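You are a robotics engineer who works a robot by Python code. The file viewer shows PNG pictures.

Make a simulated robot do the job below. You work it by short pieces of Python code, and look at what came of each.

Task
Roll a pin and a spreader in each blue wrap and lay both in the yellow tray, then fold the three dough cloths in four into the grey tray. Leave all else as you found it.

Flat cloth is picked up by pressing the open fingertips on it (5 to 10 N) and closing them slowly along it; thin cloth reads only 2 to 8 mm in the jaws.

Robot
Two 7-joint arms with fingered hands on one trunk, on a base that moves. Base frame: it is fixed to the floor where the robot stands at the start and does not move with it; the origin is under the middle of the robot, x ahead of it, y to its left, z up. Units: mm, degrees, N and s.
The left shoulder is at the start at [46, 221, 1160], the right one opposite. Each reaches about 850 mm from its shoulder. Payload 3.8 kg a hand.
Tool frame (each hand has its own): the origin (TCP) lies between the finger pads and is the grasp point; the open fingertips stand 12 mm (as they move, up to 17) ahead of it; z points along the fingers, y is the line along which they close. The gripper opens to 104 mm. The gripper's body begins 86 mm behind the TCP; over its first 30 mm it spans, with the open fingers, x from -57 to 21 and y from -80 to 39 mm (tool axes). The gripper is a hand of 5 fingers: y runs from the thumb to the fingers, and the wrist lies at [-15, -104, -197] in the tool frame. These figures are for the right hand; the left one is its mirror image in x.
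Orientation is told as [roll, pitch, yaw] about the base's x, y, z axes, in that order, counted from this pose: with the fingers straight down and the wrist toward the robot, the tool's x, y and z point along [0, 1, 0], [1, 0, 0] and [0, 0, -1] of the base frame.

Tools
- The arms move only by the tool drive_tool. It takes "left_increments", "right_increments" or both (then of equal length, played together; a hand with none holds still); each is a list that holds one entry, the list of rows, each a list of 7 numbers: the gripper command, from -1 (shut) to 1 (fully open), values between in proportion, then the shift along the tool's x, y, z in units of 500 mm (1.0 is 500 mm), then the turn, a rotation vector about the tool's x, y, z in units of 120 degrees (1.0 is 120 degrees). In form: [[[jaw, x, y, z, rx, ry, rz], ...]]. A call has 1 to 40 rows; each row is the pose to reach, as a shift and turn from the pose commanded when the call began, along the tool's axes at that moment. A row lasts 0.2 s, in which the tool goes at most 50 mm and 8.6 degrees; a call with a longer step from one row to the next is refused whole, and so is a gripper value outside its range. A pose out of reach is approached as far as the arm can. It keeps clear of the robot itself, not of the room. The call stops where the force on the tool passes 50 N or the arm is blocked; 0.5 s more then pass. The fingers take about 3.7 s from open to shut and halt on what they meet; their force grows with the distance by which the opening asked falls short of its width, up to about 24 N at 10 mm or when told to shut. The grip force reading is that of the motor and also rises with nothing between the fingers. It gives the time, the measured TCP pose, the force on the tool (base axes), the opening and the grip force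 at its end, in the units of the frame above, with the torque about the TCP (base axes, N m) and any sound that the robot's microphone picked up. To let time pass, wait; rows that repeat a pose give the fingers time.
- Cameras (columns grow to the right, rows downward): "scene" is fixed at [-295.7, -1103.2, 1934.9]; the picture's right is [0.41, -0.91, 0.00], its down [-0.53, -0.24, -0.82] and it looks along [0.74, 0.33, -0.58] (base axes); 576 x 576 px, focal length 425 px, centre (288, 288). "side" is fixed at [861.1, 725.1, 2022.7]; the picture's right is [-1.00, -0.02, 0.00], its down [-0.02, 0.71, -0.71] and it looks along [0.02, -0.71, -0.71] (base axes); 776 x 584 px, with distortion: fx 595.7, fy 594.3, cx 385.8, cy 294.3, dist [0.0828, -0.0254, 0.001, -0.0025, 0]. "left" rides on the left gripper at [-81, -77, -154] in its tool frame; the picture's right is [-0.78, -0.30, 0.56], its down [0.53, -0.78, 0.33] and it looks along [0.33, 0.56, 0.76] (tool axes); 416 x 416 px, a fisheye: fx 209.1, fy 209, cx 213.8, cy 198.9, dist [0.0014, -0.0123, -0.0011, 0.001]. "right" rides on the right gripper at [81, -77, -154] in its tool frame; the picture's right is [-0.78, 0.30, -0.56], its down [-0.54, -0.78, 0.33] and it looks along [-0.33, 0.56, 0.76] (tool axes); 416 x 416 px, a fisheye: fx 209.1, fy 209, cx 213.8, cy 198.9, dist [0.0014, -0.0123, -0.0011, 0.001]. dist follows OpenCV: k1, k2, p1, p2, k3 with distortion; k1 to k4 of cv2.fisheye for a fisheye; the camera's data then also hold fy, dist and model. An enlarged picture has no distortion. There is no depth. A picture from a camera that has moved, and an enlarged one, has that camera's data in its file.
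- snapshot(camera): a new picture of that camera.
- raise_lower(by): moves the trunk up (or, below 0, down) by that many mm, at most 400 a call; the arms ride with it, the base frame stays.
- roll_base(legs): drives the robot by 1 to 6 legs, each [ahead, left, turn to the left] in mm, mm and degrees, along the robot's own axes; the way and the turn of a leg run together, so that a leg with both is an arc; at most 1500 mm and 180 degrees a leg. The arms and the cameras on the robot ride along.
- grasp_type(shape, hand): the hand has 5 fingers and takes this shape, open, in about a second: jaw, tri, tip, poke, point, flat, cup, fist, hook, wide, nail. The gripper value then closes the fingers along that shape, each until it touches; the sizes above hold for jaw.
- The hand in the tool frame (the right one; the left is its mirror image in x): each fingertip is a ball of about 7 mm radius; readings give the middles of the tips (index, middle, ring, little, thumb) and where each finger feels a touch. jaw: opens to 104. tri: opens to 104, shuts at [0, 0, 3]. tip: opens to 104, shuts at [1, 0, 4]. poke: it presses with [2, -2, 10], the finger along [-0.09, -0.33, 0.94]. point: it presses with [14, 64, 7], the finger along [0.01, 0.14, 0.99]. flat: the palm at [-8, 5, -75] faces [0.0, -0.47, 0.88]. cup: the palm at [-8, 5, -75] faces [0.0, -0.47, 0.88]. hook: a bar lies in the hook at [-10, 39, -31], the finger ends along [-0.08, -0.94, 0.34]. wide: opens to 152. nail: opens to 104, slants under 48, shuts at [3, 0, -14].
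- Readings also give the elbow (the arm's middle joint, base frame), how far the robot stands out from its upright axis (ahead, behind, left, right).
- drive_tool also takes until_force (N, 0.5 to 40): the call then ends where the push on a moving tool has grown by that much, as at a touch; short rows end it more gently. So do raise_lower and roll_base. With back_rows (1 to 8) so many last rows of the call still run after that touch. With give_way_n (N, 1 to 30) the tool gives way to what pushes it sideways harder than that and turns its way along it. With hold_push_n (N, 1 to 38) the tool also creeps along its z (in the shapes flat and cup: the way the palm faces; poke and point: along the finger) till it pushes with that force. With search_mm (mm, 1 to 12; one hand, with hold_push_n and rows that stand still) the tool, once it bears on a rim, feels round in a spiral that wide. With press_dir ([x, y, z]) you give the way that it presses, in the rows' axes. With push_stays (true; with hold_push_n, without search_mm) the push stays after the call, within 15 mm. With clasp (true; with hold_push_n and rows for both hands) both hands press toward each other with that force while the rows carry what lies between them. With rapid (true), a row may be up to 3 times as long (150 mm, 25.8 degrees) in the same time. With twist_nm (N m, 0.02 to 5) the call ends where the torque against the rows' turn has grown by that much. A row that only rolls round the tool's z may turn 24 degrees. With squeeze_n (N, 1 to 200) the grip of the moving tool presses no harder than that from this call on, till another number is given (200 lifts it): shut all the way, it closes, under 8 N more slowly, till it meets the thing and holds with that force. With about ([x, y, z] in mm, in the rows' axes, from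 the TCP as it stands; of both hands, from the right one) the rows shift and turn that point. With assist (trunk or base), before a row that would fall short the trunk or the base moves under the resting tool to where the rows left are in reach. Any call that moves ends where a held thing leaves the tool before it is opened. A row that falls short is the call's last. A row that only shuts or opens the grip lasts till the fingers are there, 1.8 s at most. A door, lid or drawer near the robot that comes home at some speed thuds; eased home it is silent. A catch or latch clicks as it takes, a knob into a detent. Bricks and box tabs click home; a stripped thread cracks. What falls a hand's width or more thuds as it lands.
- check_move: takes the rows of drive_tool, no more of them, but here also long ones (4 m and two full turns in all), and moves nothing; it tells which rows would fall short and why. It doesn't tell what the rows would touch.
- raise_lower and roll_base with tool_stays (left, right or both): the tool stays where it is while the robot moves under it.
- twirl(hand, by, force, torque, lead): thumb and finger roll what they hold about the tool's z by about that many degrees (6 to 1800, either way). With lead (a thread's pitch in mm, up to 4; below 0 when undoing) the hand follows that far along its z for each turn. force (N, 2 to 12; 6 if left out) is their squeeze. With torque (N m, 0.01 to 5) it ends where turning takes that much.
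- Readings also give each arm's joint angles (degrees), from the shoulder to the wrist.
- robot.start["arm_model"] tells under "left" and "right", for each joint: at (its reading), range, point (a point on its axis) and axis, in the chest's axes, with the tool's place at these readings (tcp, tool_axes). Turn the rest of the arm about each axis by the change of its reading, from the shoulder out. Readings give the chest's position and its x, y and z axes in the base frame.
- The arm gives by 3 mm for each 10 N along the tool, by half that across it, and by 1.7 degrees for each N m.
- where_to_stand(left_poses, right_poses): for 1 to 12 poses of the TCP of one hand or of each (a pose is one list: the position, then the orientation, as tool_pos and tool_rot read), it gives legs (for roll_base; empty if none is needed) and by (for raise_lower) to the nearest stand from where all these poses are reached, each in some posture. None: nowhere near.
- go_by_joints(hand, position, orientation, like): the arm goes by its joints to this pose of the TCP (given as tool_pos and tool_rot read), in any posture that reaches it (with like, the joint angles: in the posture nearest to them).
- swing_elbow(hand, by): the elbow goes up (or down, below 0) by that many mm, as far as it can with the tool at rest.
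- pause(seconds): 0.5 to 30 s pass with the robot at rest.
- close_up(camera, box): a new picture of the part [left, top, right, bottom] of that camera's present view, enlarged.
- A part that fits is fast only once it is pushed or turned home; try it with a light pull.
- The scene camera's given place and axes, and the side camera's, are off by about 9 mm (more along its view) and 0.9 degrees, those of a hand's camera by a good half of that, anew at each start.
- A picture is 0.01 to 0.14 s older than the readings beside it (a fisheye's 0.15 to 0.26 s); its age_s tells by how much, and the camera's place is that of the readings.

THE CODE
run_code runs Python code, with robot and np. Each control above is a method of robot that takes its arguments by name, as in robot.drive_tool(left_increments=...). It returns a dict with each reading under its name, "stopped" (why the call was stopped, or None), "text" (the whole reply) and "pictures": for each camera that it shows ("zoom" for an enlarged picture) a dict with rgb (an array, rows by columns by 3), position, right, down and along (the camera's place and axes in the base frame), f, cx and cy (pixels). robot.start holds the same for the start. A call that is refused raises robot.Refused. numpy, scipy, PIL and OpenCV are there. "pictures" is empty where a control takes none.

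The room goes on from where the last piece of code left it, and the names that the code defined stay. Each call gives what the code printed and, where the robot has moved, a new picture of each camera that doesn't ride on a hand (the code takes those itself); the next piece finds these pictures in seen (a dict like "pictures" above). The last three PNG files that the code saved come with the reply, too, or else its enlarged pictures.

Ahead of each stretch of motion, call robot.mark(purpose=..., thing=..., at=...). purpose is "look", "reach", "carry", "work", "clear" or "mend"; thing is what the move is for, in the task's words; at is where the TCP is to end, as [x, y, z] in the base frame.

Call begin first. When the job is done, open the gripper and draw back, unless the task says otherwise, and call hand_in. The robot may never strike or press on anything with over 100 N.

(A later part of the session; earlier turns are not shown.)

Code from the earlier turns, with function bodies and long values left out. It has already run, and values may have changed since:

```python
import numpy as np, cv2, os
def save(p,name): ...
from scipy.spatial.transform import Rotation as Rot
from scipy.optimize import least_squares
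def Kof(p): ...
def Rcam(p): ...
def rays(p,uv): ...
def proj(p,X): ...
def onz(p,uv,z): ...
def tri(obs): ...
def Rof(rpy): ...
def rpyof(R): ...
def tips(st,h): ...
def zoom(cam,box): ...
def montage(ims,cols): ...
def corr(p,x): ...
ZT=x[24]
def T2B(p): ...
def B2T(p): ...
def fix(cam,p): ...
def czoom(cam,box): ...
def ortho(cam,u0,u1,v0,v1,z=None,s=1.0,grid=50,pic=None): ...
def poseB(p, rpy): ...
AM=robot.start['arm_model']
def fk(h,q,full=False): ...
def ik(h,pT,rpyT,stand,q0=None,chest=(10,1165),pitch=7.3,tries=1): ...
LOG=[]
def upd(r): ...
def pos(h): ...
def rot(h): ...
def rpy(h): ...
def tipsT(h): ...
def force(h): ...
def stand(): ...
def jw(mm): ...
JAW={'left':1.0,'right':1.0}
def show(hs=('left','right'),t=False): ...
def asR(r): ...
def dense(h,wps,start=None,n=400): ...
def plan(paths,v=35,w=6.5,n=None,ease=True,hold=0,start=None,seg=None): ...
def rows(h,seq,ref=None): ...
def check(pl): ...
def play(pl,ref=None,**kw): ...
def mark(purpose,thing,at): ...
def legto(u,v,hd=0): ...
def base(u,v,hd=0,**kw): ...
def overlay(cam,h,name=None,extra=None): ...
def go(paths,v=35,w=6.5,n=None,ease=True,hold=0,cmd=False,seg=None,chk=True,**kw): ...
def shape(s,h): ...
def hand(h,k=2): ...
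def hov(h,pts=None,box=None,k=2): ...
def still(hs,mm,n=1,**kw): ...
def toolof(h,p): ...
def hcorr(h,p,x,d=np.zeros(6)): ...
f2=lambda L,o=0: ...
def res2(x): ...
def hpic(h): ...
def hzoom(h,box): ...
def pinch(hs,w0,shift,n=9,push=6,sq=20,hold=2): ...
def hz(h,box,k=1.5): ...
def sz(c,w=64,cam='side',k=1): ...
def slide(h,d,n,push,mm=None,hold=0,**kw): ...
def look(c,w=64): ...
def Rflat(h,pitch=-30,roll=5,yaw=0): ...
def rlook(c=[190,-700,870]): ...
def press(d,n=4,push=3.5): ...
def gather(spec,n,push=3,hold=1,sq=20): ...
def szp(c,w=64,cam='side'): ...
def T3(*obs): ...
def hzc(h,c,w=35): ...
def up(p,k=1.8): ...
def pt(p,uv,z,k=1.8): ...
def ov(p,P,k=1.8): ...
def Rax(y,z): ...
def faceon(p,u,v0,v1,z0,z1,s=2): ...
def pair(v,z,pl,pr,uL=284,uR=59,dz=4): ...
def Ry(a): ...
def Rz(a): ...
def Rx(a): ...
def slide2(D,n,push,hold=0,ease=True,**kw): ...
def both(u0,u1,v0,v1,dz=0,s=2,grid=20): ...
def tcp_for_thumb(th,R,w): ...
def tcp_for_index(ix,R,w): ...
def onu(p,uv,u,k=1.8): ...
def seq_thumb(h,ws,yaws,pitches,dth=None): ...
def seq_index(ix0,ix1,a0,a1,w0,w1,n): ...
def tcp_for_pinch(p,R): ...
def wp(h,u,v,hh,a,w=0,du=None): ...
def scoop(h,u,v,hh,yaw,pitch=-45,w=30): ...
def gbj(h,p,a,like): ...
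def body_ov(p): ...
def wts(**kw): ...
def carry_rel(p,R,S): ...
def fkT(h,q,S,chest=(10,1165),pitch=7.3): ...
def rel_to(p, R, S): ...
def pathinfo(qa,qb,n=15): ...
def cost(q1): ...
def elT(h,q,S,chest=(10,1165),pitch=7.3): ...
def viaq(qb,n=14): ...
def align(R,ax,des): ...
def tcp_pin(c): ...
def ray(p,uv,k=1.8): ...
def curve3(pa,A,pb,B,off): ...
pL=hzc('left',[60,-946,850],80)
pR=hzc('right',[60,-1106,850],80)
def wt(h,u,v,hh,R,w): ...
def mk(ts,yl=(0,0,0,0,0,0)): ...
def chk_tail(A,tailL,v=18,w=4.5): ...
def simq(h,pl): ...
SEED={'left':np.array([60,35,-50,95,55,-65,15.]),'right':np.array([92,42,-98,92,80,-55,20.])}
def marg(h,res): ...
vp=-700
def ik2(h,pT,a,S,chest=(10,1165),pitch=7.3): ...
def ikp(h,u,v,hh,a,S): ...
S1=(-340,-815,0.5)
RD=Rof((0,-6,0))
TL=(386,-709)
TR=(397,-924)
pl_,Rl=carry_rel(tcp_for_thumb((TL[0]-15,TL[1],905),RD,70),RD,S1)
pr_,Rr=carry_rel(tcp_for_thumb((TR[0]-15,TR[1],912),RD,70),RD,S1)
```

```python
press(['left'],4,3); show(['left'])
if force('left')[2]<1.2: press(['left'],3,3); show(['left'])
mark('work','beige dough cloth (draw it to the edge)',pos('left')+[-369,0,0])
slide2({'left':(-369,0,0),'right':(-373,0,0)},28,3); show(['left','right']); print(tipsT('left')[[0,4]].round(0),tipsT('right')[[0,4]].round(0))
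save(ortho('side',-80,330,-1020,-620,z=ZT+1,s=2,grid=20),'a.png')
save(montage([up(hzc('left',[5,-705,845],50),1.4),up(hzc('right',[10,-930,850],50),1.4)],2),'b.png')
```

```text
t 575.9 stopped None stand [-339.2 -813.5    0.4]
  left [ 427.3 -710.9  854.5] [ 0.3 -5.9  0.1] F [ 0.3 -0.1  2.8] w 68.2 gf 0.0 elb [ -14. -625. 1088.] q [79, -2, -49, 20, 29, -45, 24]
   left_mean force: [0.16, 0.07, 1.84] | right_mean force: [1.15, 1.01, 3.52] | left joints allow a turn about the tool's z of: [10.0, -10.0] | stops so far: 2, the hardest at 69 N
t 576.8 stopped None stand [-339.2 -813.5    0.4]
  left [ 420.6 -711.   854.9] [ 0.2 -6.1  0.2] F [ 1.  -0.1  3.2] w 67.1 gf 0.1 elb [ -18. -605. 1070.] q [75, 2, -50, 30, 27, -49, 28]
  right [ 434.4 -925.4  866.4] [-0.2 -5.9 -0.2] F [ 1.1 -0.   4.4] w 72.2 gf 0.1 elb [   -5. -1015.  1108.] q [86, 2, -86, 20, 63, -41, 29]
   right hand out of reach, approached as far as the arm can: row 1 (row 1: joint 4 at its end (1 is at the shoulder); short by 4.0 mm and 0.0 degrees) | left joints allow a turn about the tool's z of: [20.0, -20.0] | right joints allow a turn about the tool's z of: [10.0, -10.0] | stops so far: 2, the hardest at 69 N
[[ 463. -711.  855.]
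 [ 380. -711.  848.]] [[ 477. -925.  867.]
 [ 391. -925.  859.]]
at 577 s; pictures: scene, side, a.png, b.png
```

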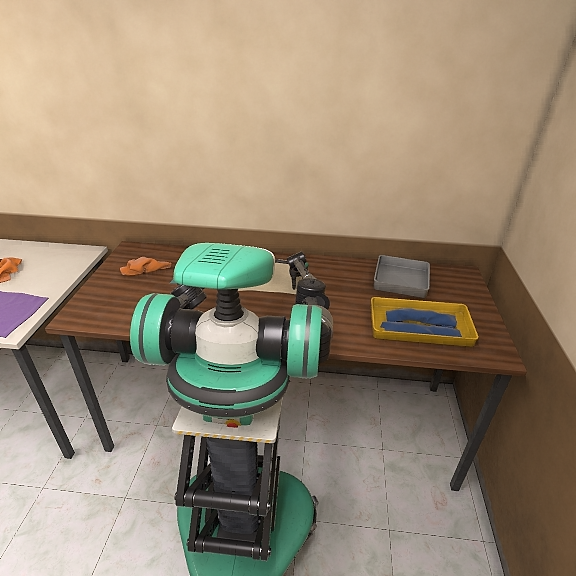

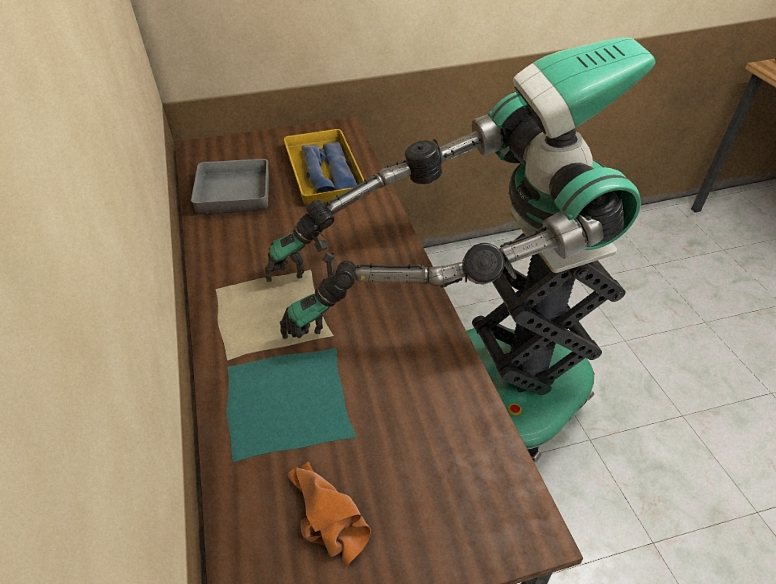

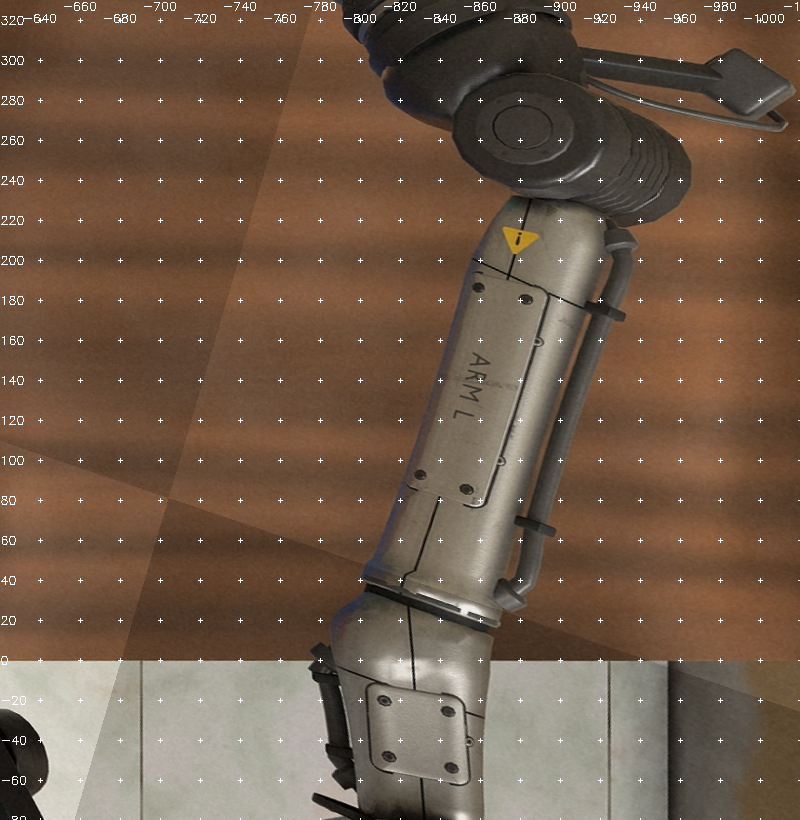

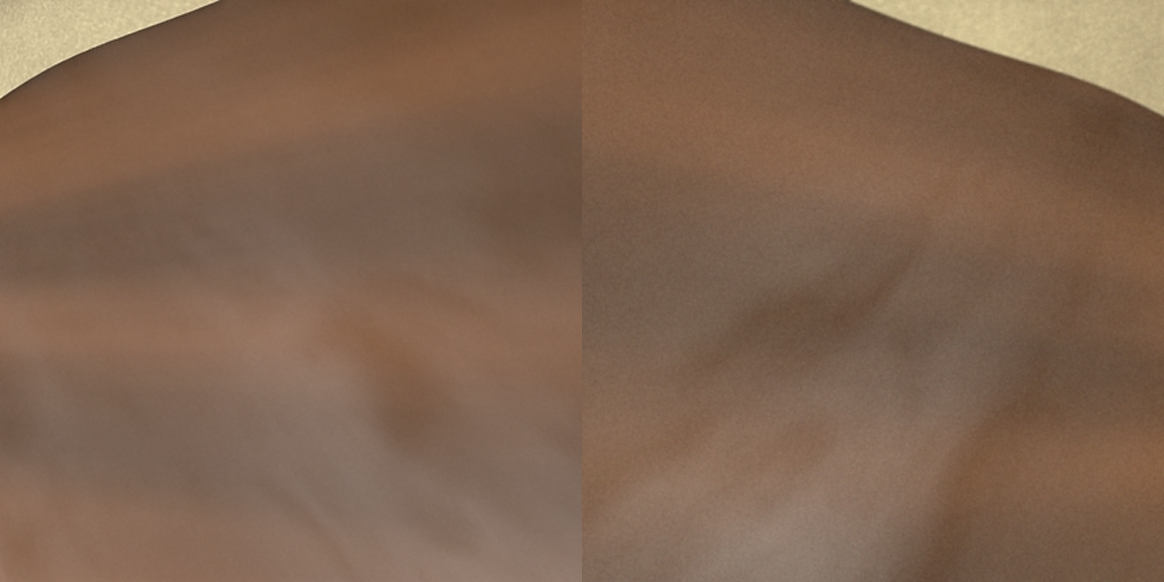

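```python
def slide3(D,n,push,a=0.2,**kw):
    s=np.arange(1,n+1)/n; vm=1/(1-a)
    s=np.where(s<a,vm*s**2/(2*a),np.where(s>1-a,1-vm*(1-s)**2/(2*a),vm*(s-a/2)))
    inc={}
    for h,d in D.items():
        dd=rot(h).T@np.array(d,float)/500
        inc[h+'_increments']=[[[JAW[h]]+[float(x) for x in dd*f]+[0,0,0] for f in s]]
    r=upd(robot.drive_tool(**inc,hold_push_n=push,**kw)); LOG.append(r['text']); return r
slide3({'left':(-364,0,0),'right':(-369,0,0)},30,3); show(['left','right']); print(tipsT('left')[[0,4]].round(0),tipsT('right')[[0,4]].round(0))
save(ortho('side',-80,330,-1020,-620,z=ZT+1,s=2,grid=20),'a.png')
save(montage([up(hzc('left',[5,-705,845],50),1.4),up(hzc('right',[10,-930,850],50),1.4)],2),'b.png')
```

```text
t 583.3 stopped None stand [-339.3 -813.5    0.4]
  left [  56.7 -711.5  859.7] [ 0.1 -6.   0.3] F [1.3 0.5 3.7] w 70.6 gf 0.1 elb [-198. -409.  957.] q [29, 44, -51, 138, 7, -91, 63]
  right [  66.1 -926.2  862.7] [ 0.  -5.9 -0.2] F [ 1.6 -0.4  4.4] w 70.6 gf 0.1 elb [ -121. -1262.  1085.] q [73, 56, -92, 138, 22, -82, 88]
   left joints allow a turn about the tool's z of: [260.0, -30.0] | right joints allow a turn about the tool's z of: [80.0, -250.0] | stops so far: 2, the hardest at 69 N
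[[  99. -711.  860.]
 [  13. -714.  852.]] [[ 108. -926.  863.]
 [  23. -923.  855.]]
at 583 s; pictures: scene, side, a.png, b.png
```

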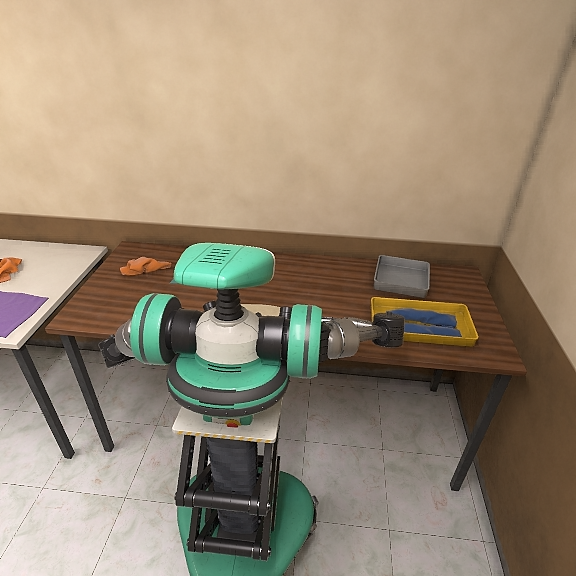

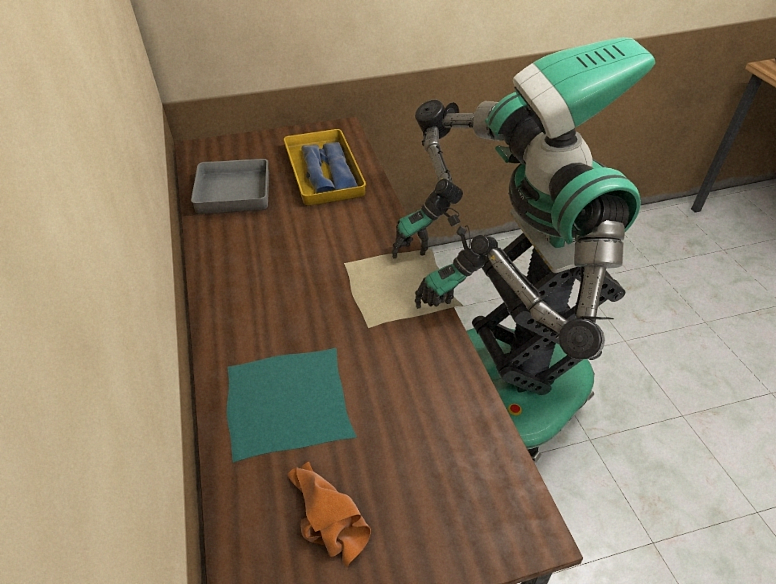

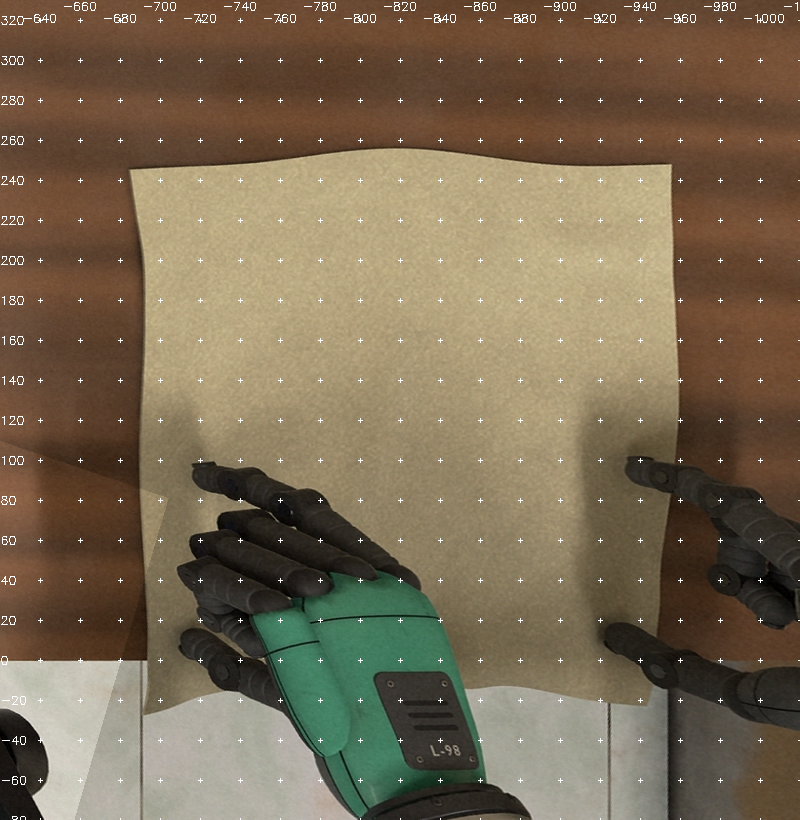

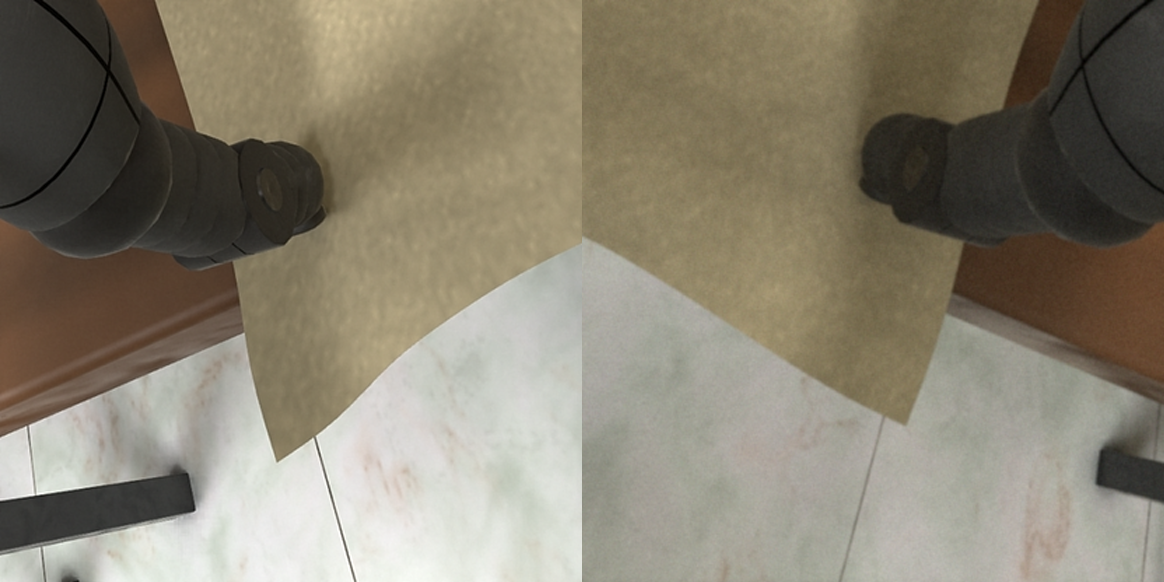

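```python
mark('reach','beige dough cloth (near corners)',(0,-712,848))
R0L=Rof((0,-45,-32)); R0R=Rof((0,-45,12))
go({'left':[(pos('left')+[3,0,38],(0,-8,-3),60)],'right':[(pos('right')+[3,0,38],(0,-8,2),60)]},n=4)
base(-435,-815,0.4)
A={'left':[wt('left',-48,-699,18,R0L,29)],'right':[wt('right',-44,-936,18,R0R,29)]}
go(A,v=25,w=6.5); show(['left','right'])
pL=hzc('left',[0,-715,845],55); pR=hzc('right',[5,-925,850],55)
save(montage([up(pL),up(pR)],2),'a.png')
save(montage([sz((-10,-700,842),24),sz((-10,-940,842),24)],2),'b.png')
```

```text
CHECK: left hand would fall short: row 3, 4, 5, 6, 7, 8, 9, 10 (row 3: joint 4 at its end (1 is at the shoulder); short by 2.0 mm and 6.0 degrees; another posture of the arm reaches the last pose; with assist the robot looks for a place from which the rows are in reach)
right hand would fall short: row 4, 5, 6, 7, 8, 9, 10 (row 4: joint 4 at its end (1 is at the shoulder); short by 4.0 mm and 6.0 degrees; another posture of the arm reaches the last pose; with assist the robot looks for a place from which the rows are in reach)
left fingertips at the last pose, as now bent (base frame): [[696.0, -446.0, 901.0], [635.0, -421.0, 908.0], [631.0, -403.0, 912.0], [629.0, -391.0, 916.0], [644.0, -433.0, 849.0]]
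right fingertips at the last pose, as now bent (base frame): [[764.0, -640.0, 905.0], [712.0, -679.0, 913.0], [713.0, -697.0, 916.0], [714.0, -709.0, 920.0], [718.0, -666.0, 853.0]]
Traceback (most recent call last):
  File "code213", line 6, in <module>
    go(A,v=25,w=6.5); show(['left','right'])
    ~~^^^^^^^^^^^^^^
  File "code13", line 8, in go
    if 'every row is in reach' not in t: print('CHECK:',t); raise RuntimeError('reach')
                                                            ^^^^^^^^^^^^^^^^^^^^^^^^^^^
RuntimeError: reach
at 586 s; pictures: scene, side
```

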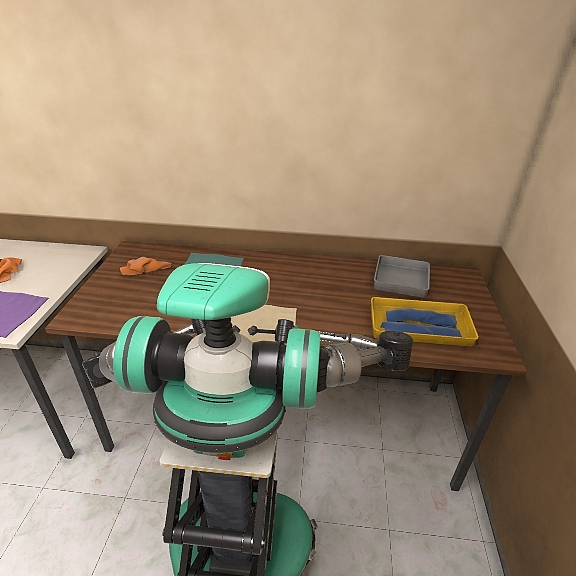

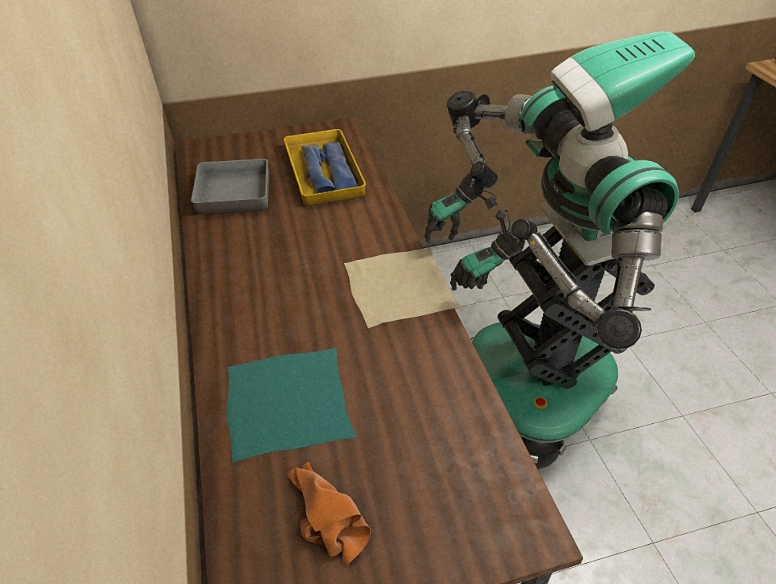

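```python
for mu,mh in ((-5,28),(15,28)):
    A={'left':[wt('left',mu-15,-705,mh+6,Rof((0,-25,-18)),42),wt('left',mu-10,-701,mh-8,R0L,30),wt('left',-38,-697,12,R0L,29),wt('left',-40,-697,-9,R0L,29),wt('left',-11,-706,-12,R0L,28)],
       'right':[wt('right',mu-8,-930,mh+6,Rof((0,-25,7)),42),wt('right',mu-3,-934,mh-8,R0R,30),wt('right',-30,-936,12,R0R,29),wt('right',-32,-936,-9,R0R,29),wt('right',-5,-933,-10,R0R,28)]}
    print(mu,check(plan(A,v=25)).split('left fingertips')[0][:500])
for su in (-435,-470,-500):
    print(su,ik2('left',wt('left',-40,-697,14,R0L,29)[0],R0L,(su,-815,0))[:2],ik2('right',wt('right',-32,-936,14,R0R,29)[0],R0R,(su,-815,0))[:2])
```

```text
-5 every row is in reach

15 every row is in reach

-435 (0.0, array([ 51.,  78., -94., 136., -64., -39., 119.])) (0.0, array([ 47.,  68., -93., 140., -49., -67., 103.]))
-470 (0.2, array([ 52.,  75., -90., 131., -60., -35., 119.])) (0.0, array([ 55.,  65., -96., 135., -44., -64., 104.]))
-500 (0.1, array([ 64.,  71., -99., 127., -58., -35., 122.])) (0.0, array([ 61.,  63., -98., 131., -40., -62., 106.]))
at 586 s; pictures: scene, side
```

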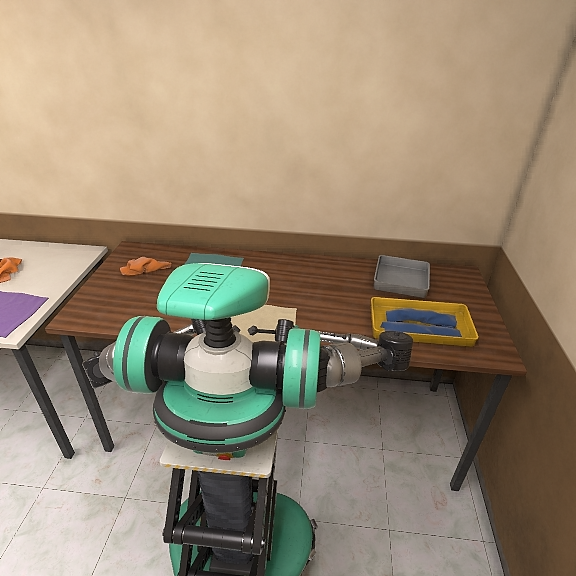

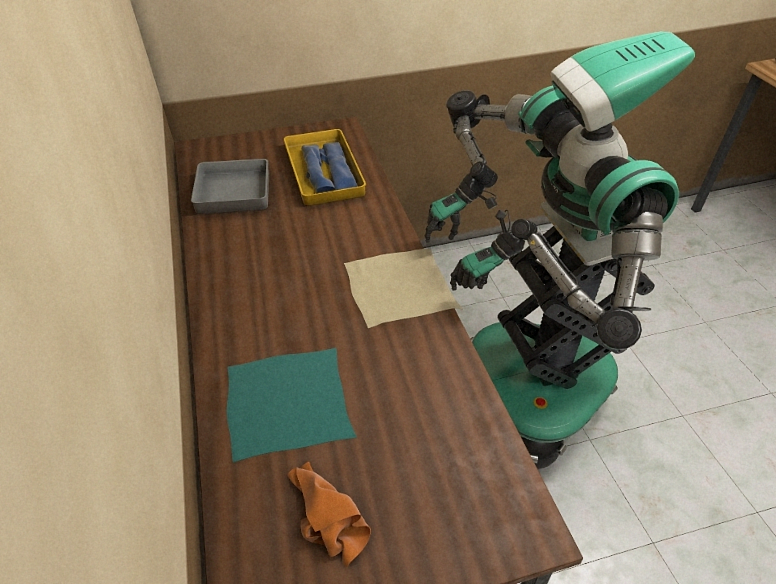

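```python
save(montage([ortho('left',-60,80,-780,-640,z=845,s=5,grid=10,pic=hpic('left')),ortho('right',-60,80,-1000,-860,z=848,s=5,grid=10,pic=hpic('right'))],2),'a.png')
save(montage([sz((-10,-700,842),24),sz((-10,-940,842),24)],2),'b.png')
save(ortho('side',-60,60,-980,-660,z=ZT+1,s=4,grid=20),'c.png')
```

```text
at 586 s; pictures: a.png, b.png, c.png
```

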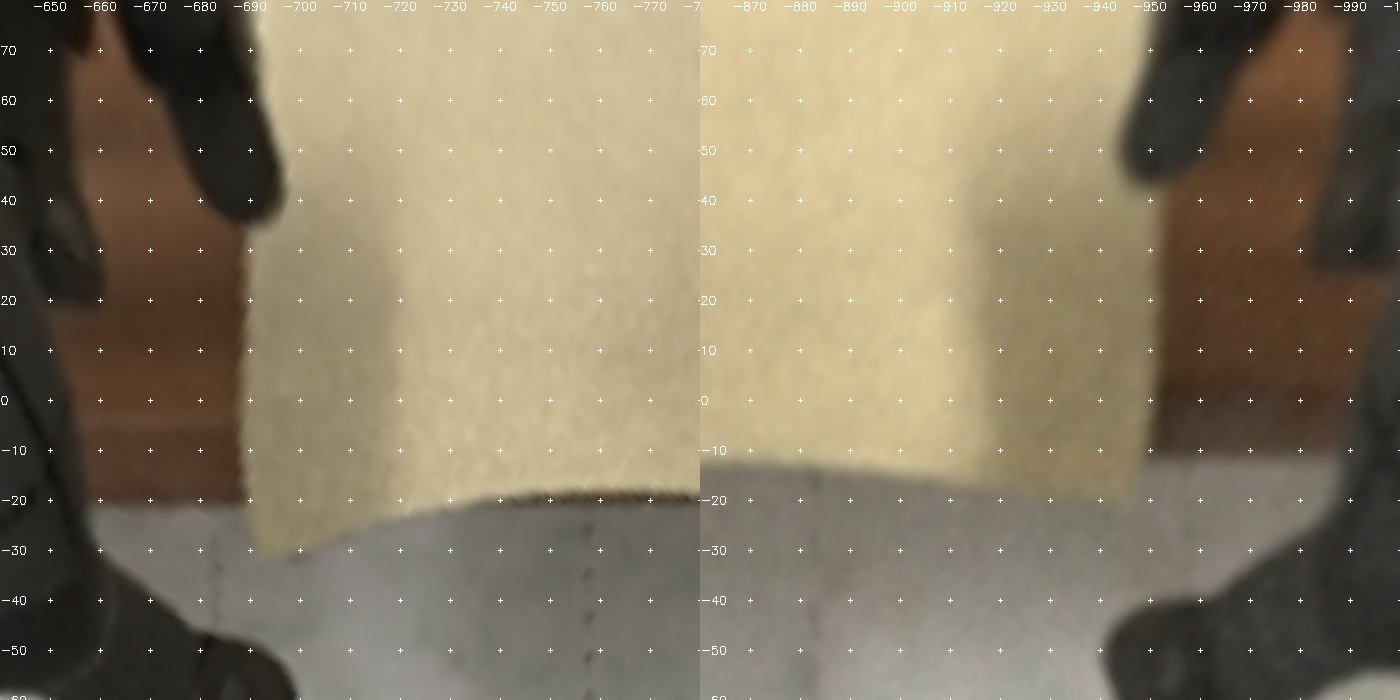

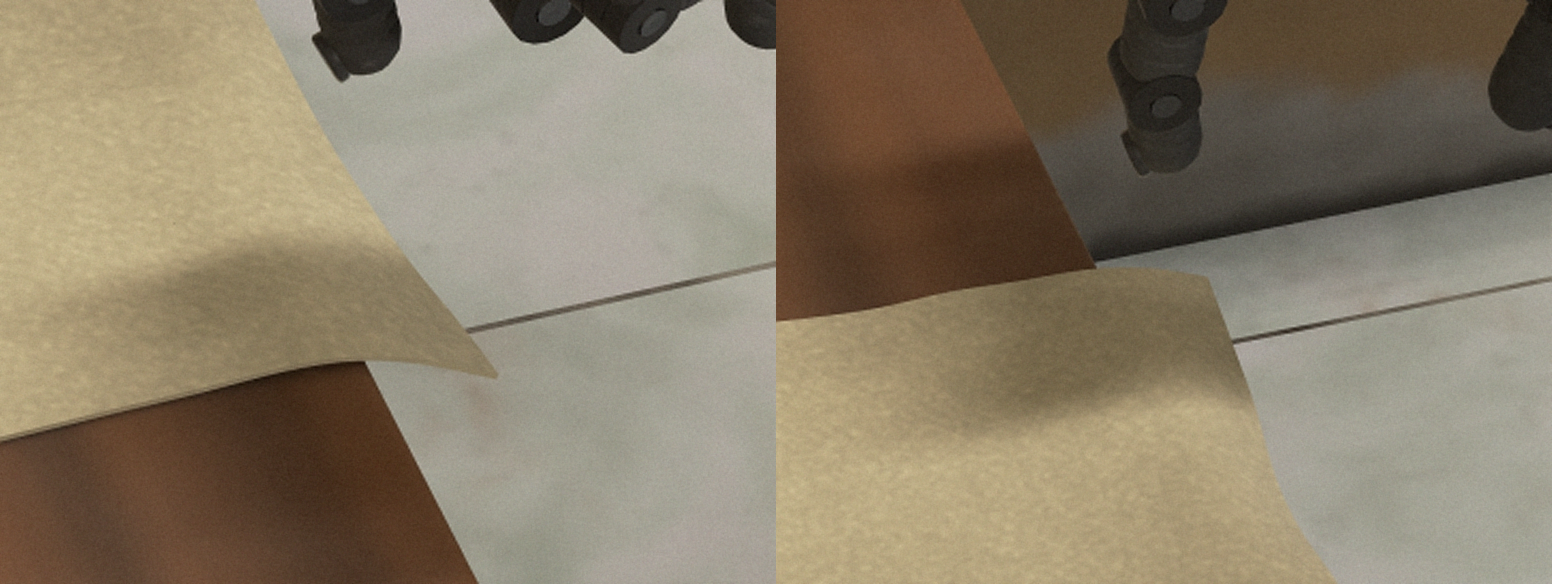

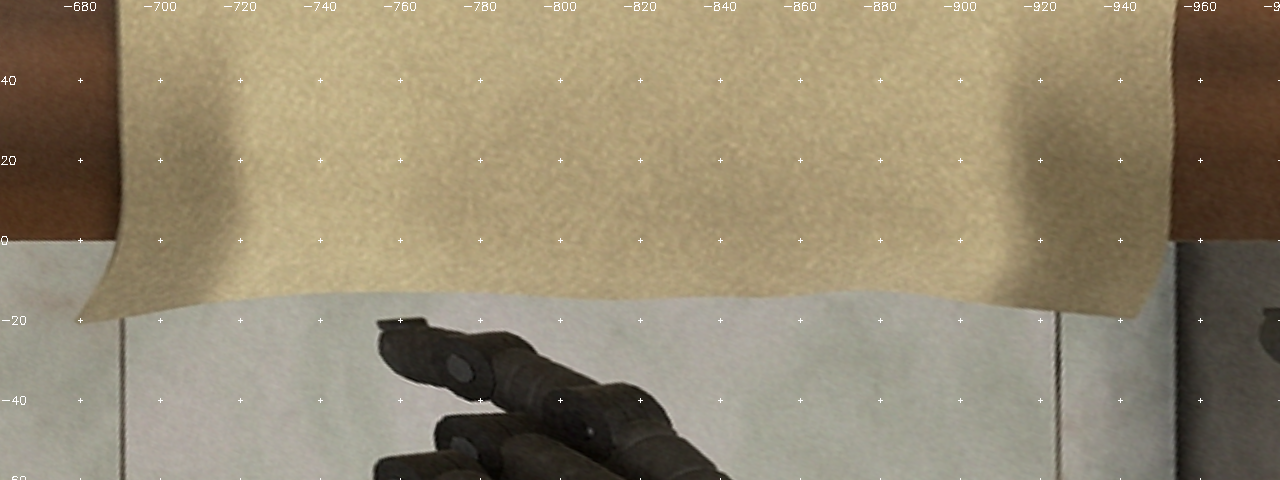

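```python
A={'left':[wt('left',-22,-705,34,Rof((0,-25,-18)),42),wt('left',-26,-700,20,R0L,30),wt('left',-41,-695,8,R0L,29),wt('left',-42,-695,-15,R0L,29),wt('left',-14,-701,-16,R0L,29)],
   'right':[wt('right',-13,-930,34,Rof((0,-25,7)),42),wt('right',-17,-936,20,R0R,30),wt('right',-31,-940,8,R0R,29),wt('right',-32,-940,-15,R0R,29),wt('right',-6,-938,-16,R0R,29)]}
go(A,v=20,w=6.5); show(['left','right']); print(tipsT('left')[[0,4]].round(0),tipsT('right')[[0,4]].round(0))
save(montage([up(hzc('left',[-10,-703,842],40)),up(hzc('right',[-3,-936,847],40))],2),'a.png')
save(montage([sz((-10,-700,842),24),sz((-10,-940,842),24)],2),'b.png')
```

```text
t 589.9 stopped None stand [-438.3 -815.5    0.3]
  left [  -1.3 -709.2  843.1] [ -0.1 -44.9 -32.2] F [-0.6 -0.6 -1.2] w 30.1 gf 0.0 elb [-416. -369.  976.] q [-7, 54, -28, 126, -51, -12, 88]
  right [   7.9 -935.8  848.4] [  0.1 -44.8  12. ] F [0.4 0.1 0.3] w 26.0 gf 0.0 elb [ -272. -1284.  1054.] q [57, 63, -102, 130, -48, -66, 110]
   left joints allow a turn about the tool's z of: [280.0, -110.0] | right joints allow a turn about the tool's z of: [150.0, -90.0] | stops so far: 2, the hardest at 69 N
[[  14. -719.  856.]
 [ -14. -702.  825.]] [[  25. -932.  861.]
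 [  -5. -939.  830.]]
at 590 s; pictures: scene, side, a.png, b.png
```

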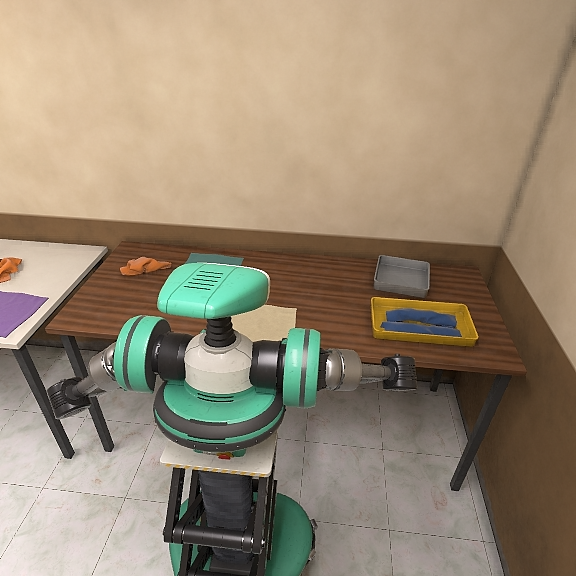

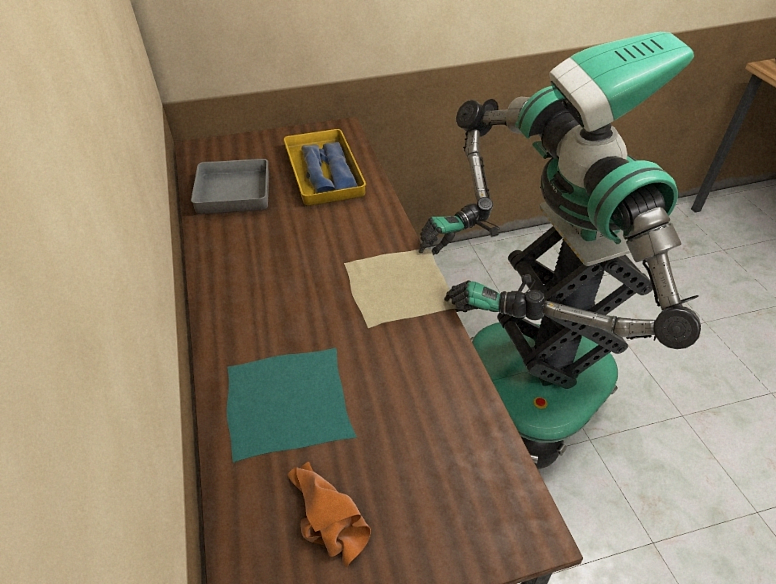

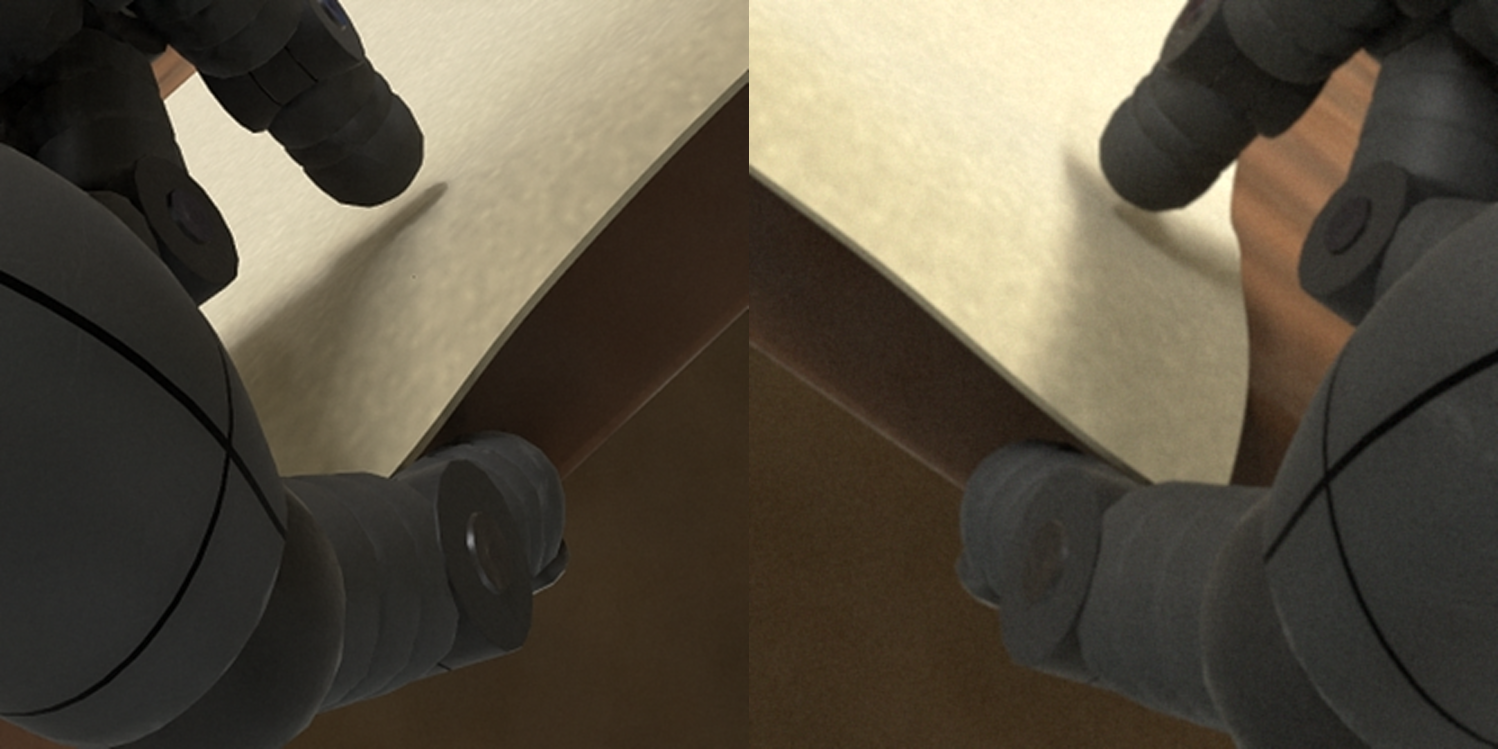

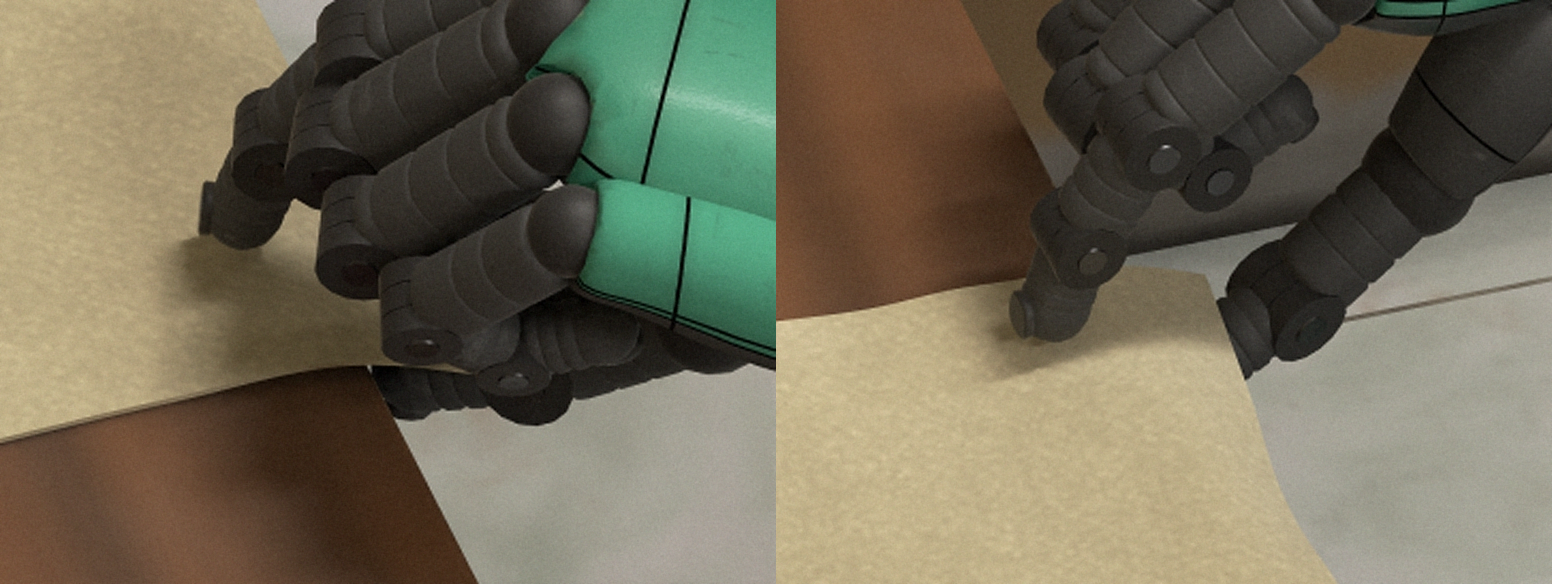

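```python
A={'left':[wt('left',-14,-701,-3,R0L,17),wt('left',-13,-702,5,R0L,0)],'right':[wt('right',-6,-938,-3,R0R,17),wt('right',-5,-938,5,R0R,0)]}
go(A,n=6,ease=False,hold=2,squeeze_n=5); show(['left','right'])
save(montage([up(hzc('left',pos('left'),40)),up(hzc('right',pos('right'),40))],2),'a.png')
def pinchpt(h): return pos(h)+rot(h)@np.array([0,-1,3.5])
print(pinchpt('left').round(1),pinchpt('right').round(1))
vp=-700; SP=233
def lay1(x,hh,pit,vp=vp,uL=-9,sp=SP,yl=62,yr=102):
    return {'left':wp('left',uL,vp+x,hh,(0,pit,yl)),'right':wp('right',uL+sp,vp+x,hh,(0,pit,yr),du=4)}
def relW(W,S): return [(*carry_rel(p,R,S),w) for p,R,w in W]
PROF=[(-75,285,-22),(-62,255,-18),(-5,195,-15),(55,135,-15),(35,85,-25),(-20,45,-35),(-55,13,-40),(-95,25,-40)]
for S in [(-380,vp-420,55),(-400,vp-380,50),(-350,vp-440,62)]:
    A={h:[wp(h,25,v,70,(0,-38,y)),wp(h,85,v-30,190,(0,-28,y+8))]+relW([lay1(*p)[h] for p in PROF],S) for h,v,y in(('left',-705,-30),('right',-937,12))}
    print(S,check(plan(A)).split('left fingertips')[0][:420])
```

```text
t 592.0 stopped None stand [-438.3 -815.5    0.3]
  left [ -11.2 -703.2  855.6] [ -0.1 -44.9 -31.6] F [-0.3 -0.4 -1.2] w 0.0 gf 2.0 elb [-423. -360.  988.] q [-10, 56, -25, 130, -50, -14, 88]
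  right [  -2.1 -937.2  859.3] [ -0.  -45.2  12. ] F [0.3 0.1 0.2] w 0.0 gf 3.1 elb [ -279. -1289.  1058.] q [56, 65, -102, 133, -49, -67, 109]
   left_mean force: [-0.24, -0.43, -1.07] | right_mean force: [0.19, 0.26, 0.11] | left joints allow a turn about the tool's z of: [280.0, -110.0] | right joints allow a turn about the tool's z of: [140.0, -90.0] | stops so far: 2, the hardest at 69 N
[  -9.7 -704.1  852.4] [  -0.4 -936.8  856.1]
(-380, -1120, 55) every row is in reach

(-400, -1080, 50) every row is in reach

(-350, -1140, 62) every row is in reach
at 593 s; pictures: scene, side, a.png
```

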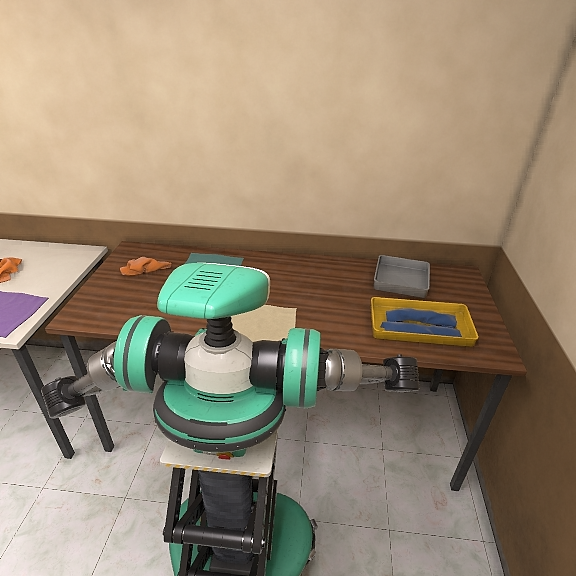

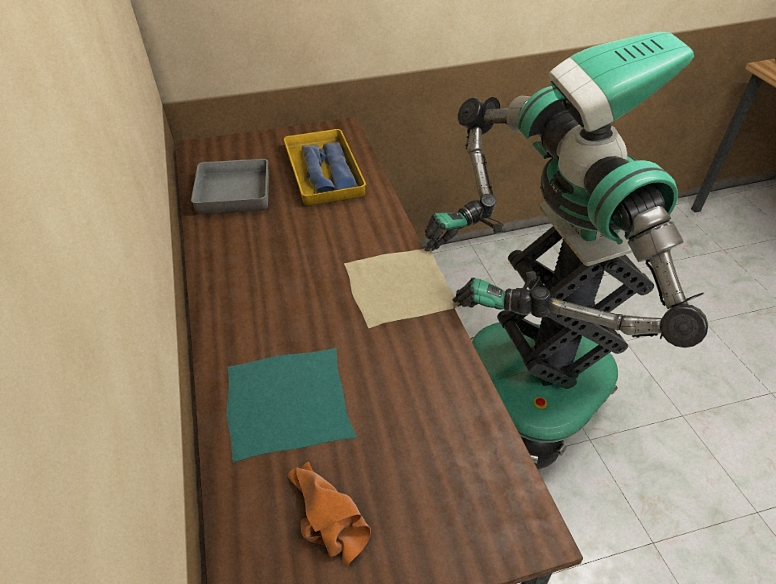

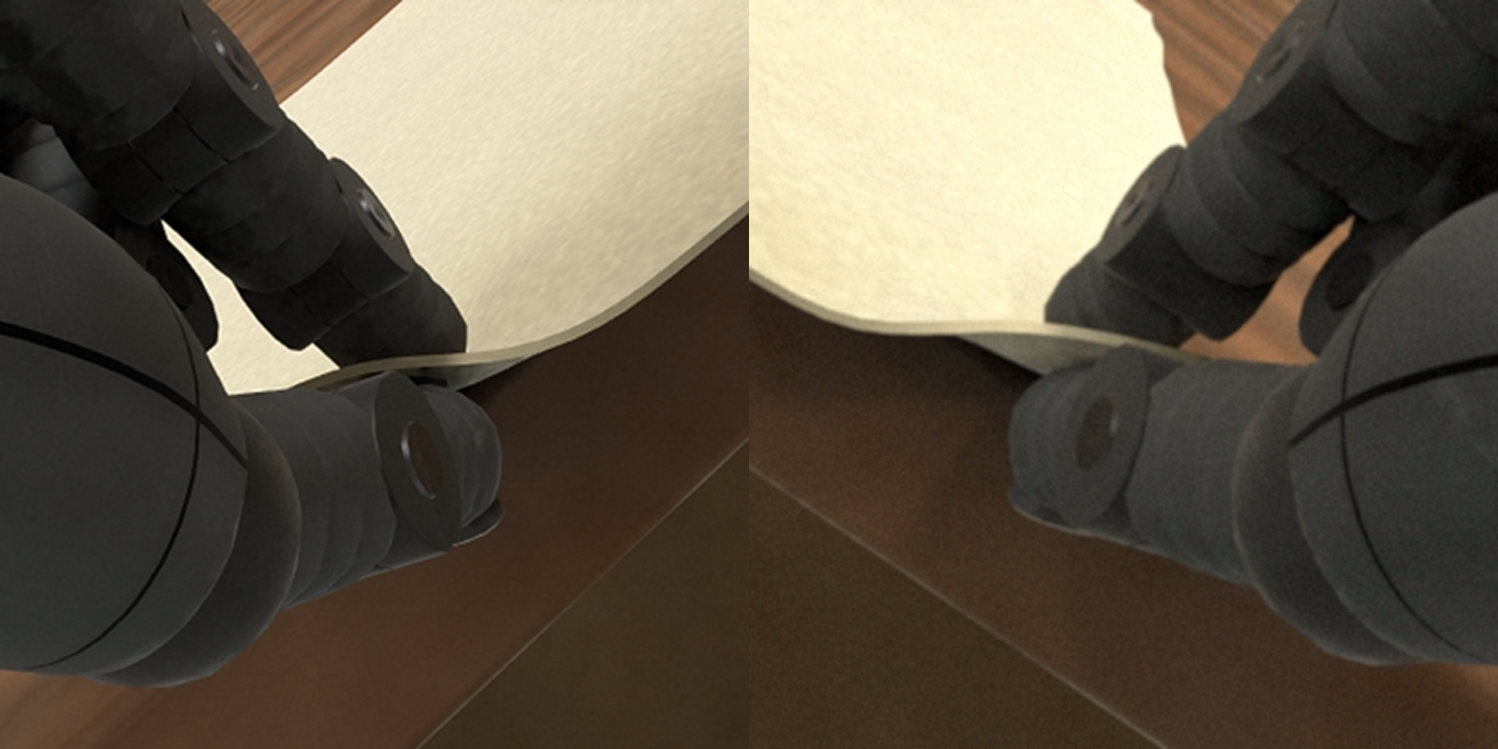

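```python
def pair(c,hh,phi,pit,sp,yl,yr,hd=None,w=0,roll=(0,0)):
    """c: centre of the two pinch points (left hand's frame); phi: facing direction; offsets ride with the body heading hd"""
    hd=stand()[2] if hd is None else hd
    L=np.array([-np.sin(np.radians(phi)),np.cos(np.radians(phi))]); fw=np.array([np.cos(np.radians(hd)),np.sin(np.radians(hd))])
    a=np.array(c)+L*sp/2; b=np.array(c)-L*sp/2+OFFR*fw
    return {'left':wp('left',a[0],a[1],hh,(roll[0],pit,phi+yl),w),'right':wp('right',b[0],b[1],hh,(roll[1],pit,phi+yr),w,du=0)}
OFFR=8
def paths(L): return {h:[p[h] for p in L] for h in('left','right')}
SL=(-380,vp-420,55); UC=-10+116
cs,_=carry_rel((UC,vp-75,0),(0,0,0),SL); phi_s=90-55+stand()[2]; print(cs.round(0),phi_s)
c0=np.array([-9.,-820.5])
L=[pair(c0+[22,0],60,0,-40,232,-31,12),pair(c0+[70,-8],150,2,-32,232,-30,12),pair((115,-880),240,12,-25,232,-29,12),pair((128,-950),280,24,-22,232,-28,12),pair(cs[:2],290,phi_s,-22,232,-28,12)]
mark('carry','beige dough cloth (to its first fold)',(-9,vp-75,1130))
go(paths(L),v=28,w=5,squeeze_n=5); show(['left','right'])
base(*SL); show(['left','right']); print(pinchpt('left').round(1),pinchpt('right').round(1))
save(montage([sz((110,vp-75,980),110),sz((110,vp-75,980),100,'scene')],2),'a.png')
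save(montage([up(hpic('left'),1.6),up(hpic('right'),1.6)],2),'b.png')
```

```text
[  124. -1012.     0.] 35.34
t 597.7 stopped None stand [-438.3 -815.4    0.3]
  left [  56.3 -917.8 1136.3] [  0.1 -21.9   7.1] F [ 0.5 -1.1 -0.4] w 0.0 gf 4.7 elb [-102. -612. 1177.] q [98, 2, -72, 99, 31, -112, 81]
  right [  198.9 -1107.1  1141.6] [ -0.  -22.1  47.1] F [-0.3  0.9  0. ] w 0.0 gf 4.4 elb [ -217. -1274.  1180.] q [100, 59, -73, 71, 120, -61, -40]
   left joints allow a turn about the tool's z of: [180.0, -80.0] | right joints allow a turn about the tool's z of: [170.0, -40.0] | stops so far: 2, the hardest at 69 N
t 600.9 stopped None stand [ -380.9 -1120.4    56.3]
  left [ -16.4 -768.3 1136.5] [ -0.  -21.9  62.8] F [ 1.2 -0.5 -0.5] w 0.0 gf 4.5 elb [-358. -727. 1177.] q [98, 2, -72, 99, 31, -112, 81]
  right [ 220.1 -756.7 1141.8] [ -0.1 -22.  102.8] F [-0.6  0.4 -0.2] w 0.0 gf 5.1 elb [  123. -1194.  1180.] q [100, 59, -73, 71, 120, -61, -40]
   stops so far: 2, the hardest at 69 N
[ -16.3 -768.  1132.9] [ 220.  -756.3 1138.2]
at 602 s; pictures: scene, side, a.png, b.png
```

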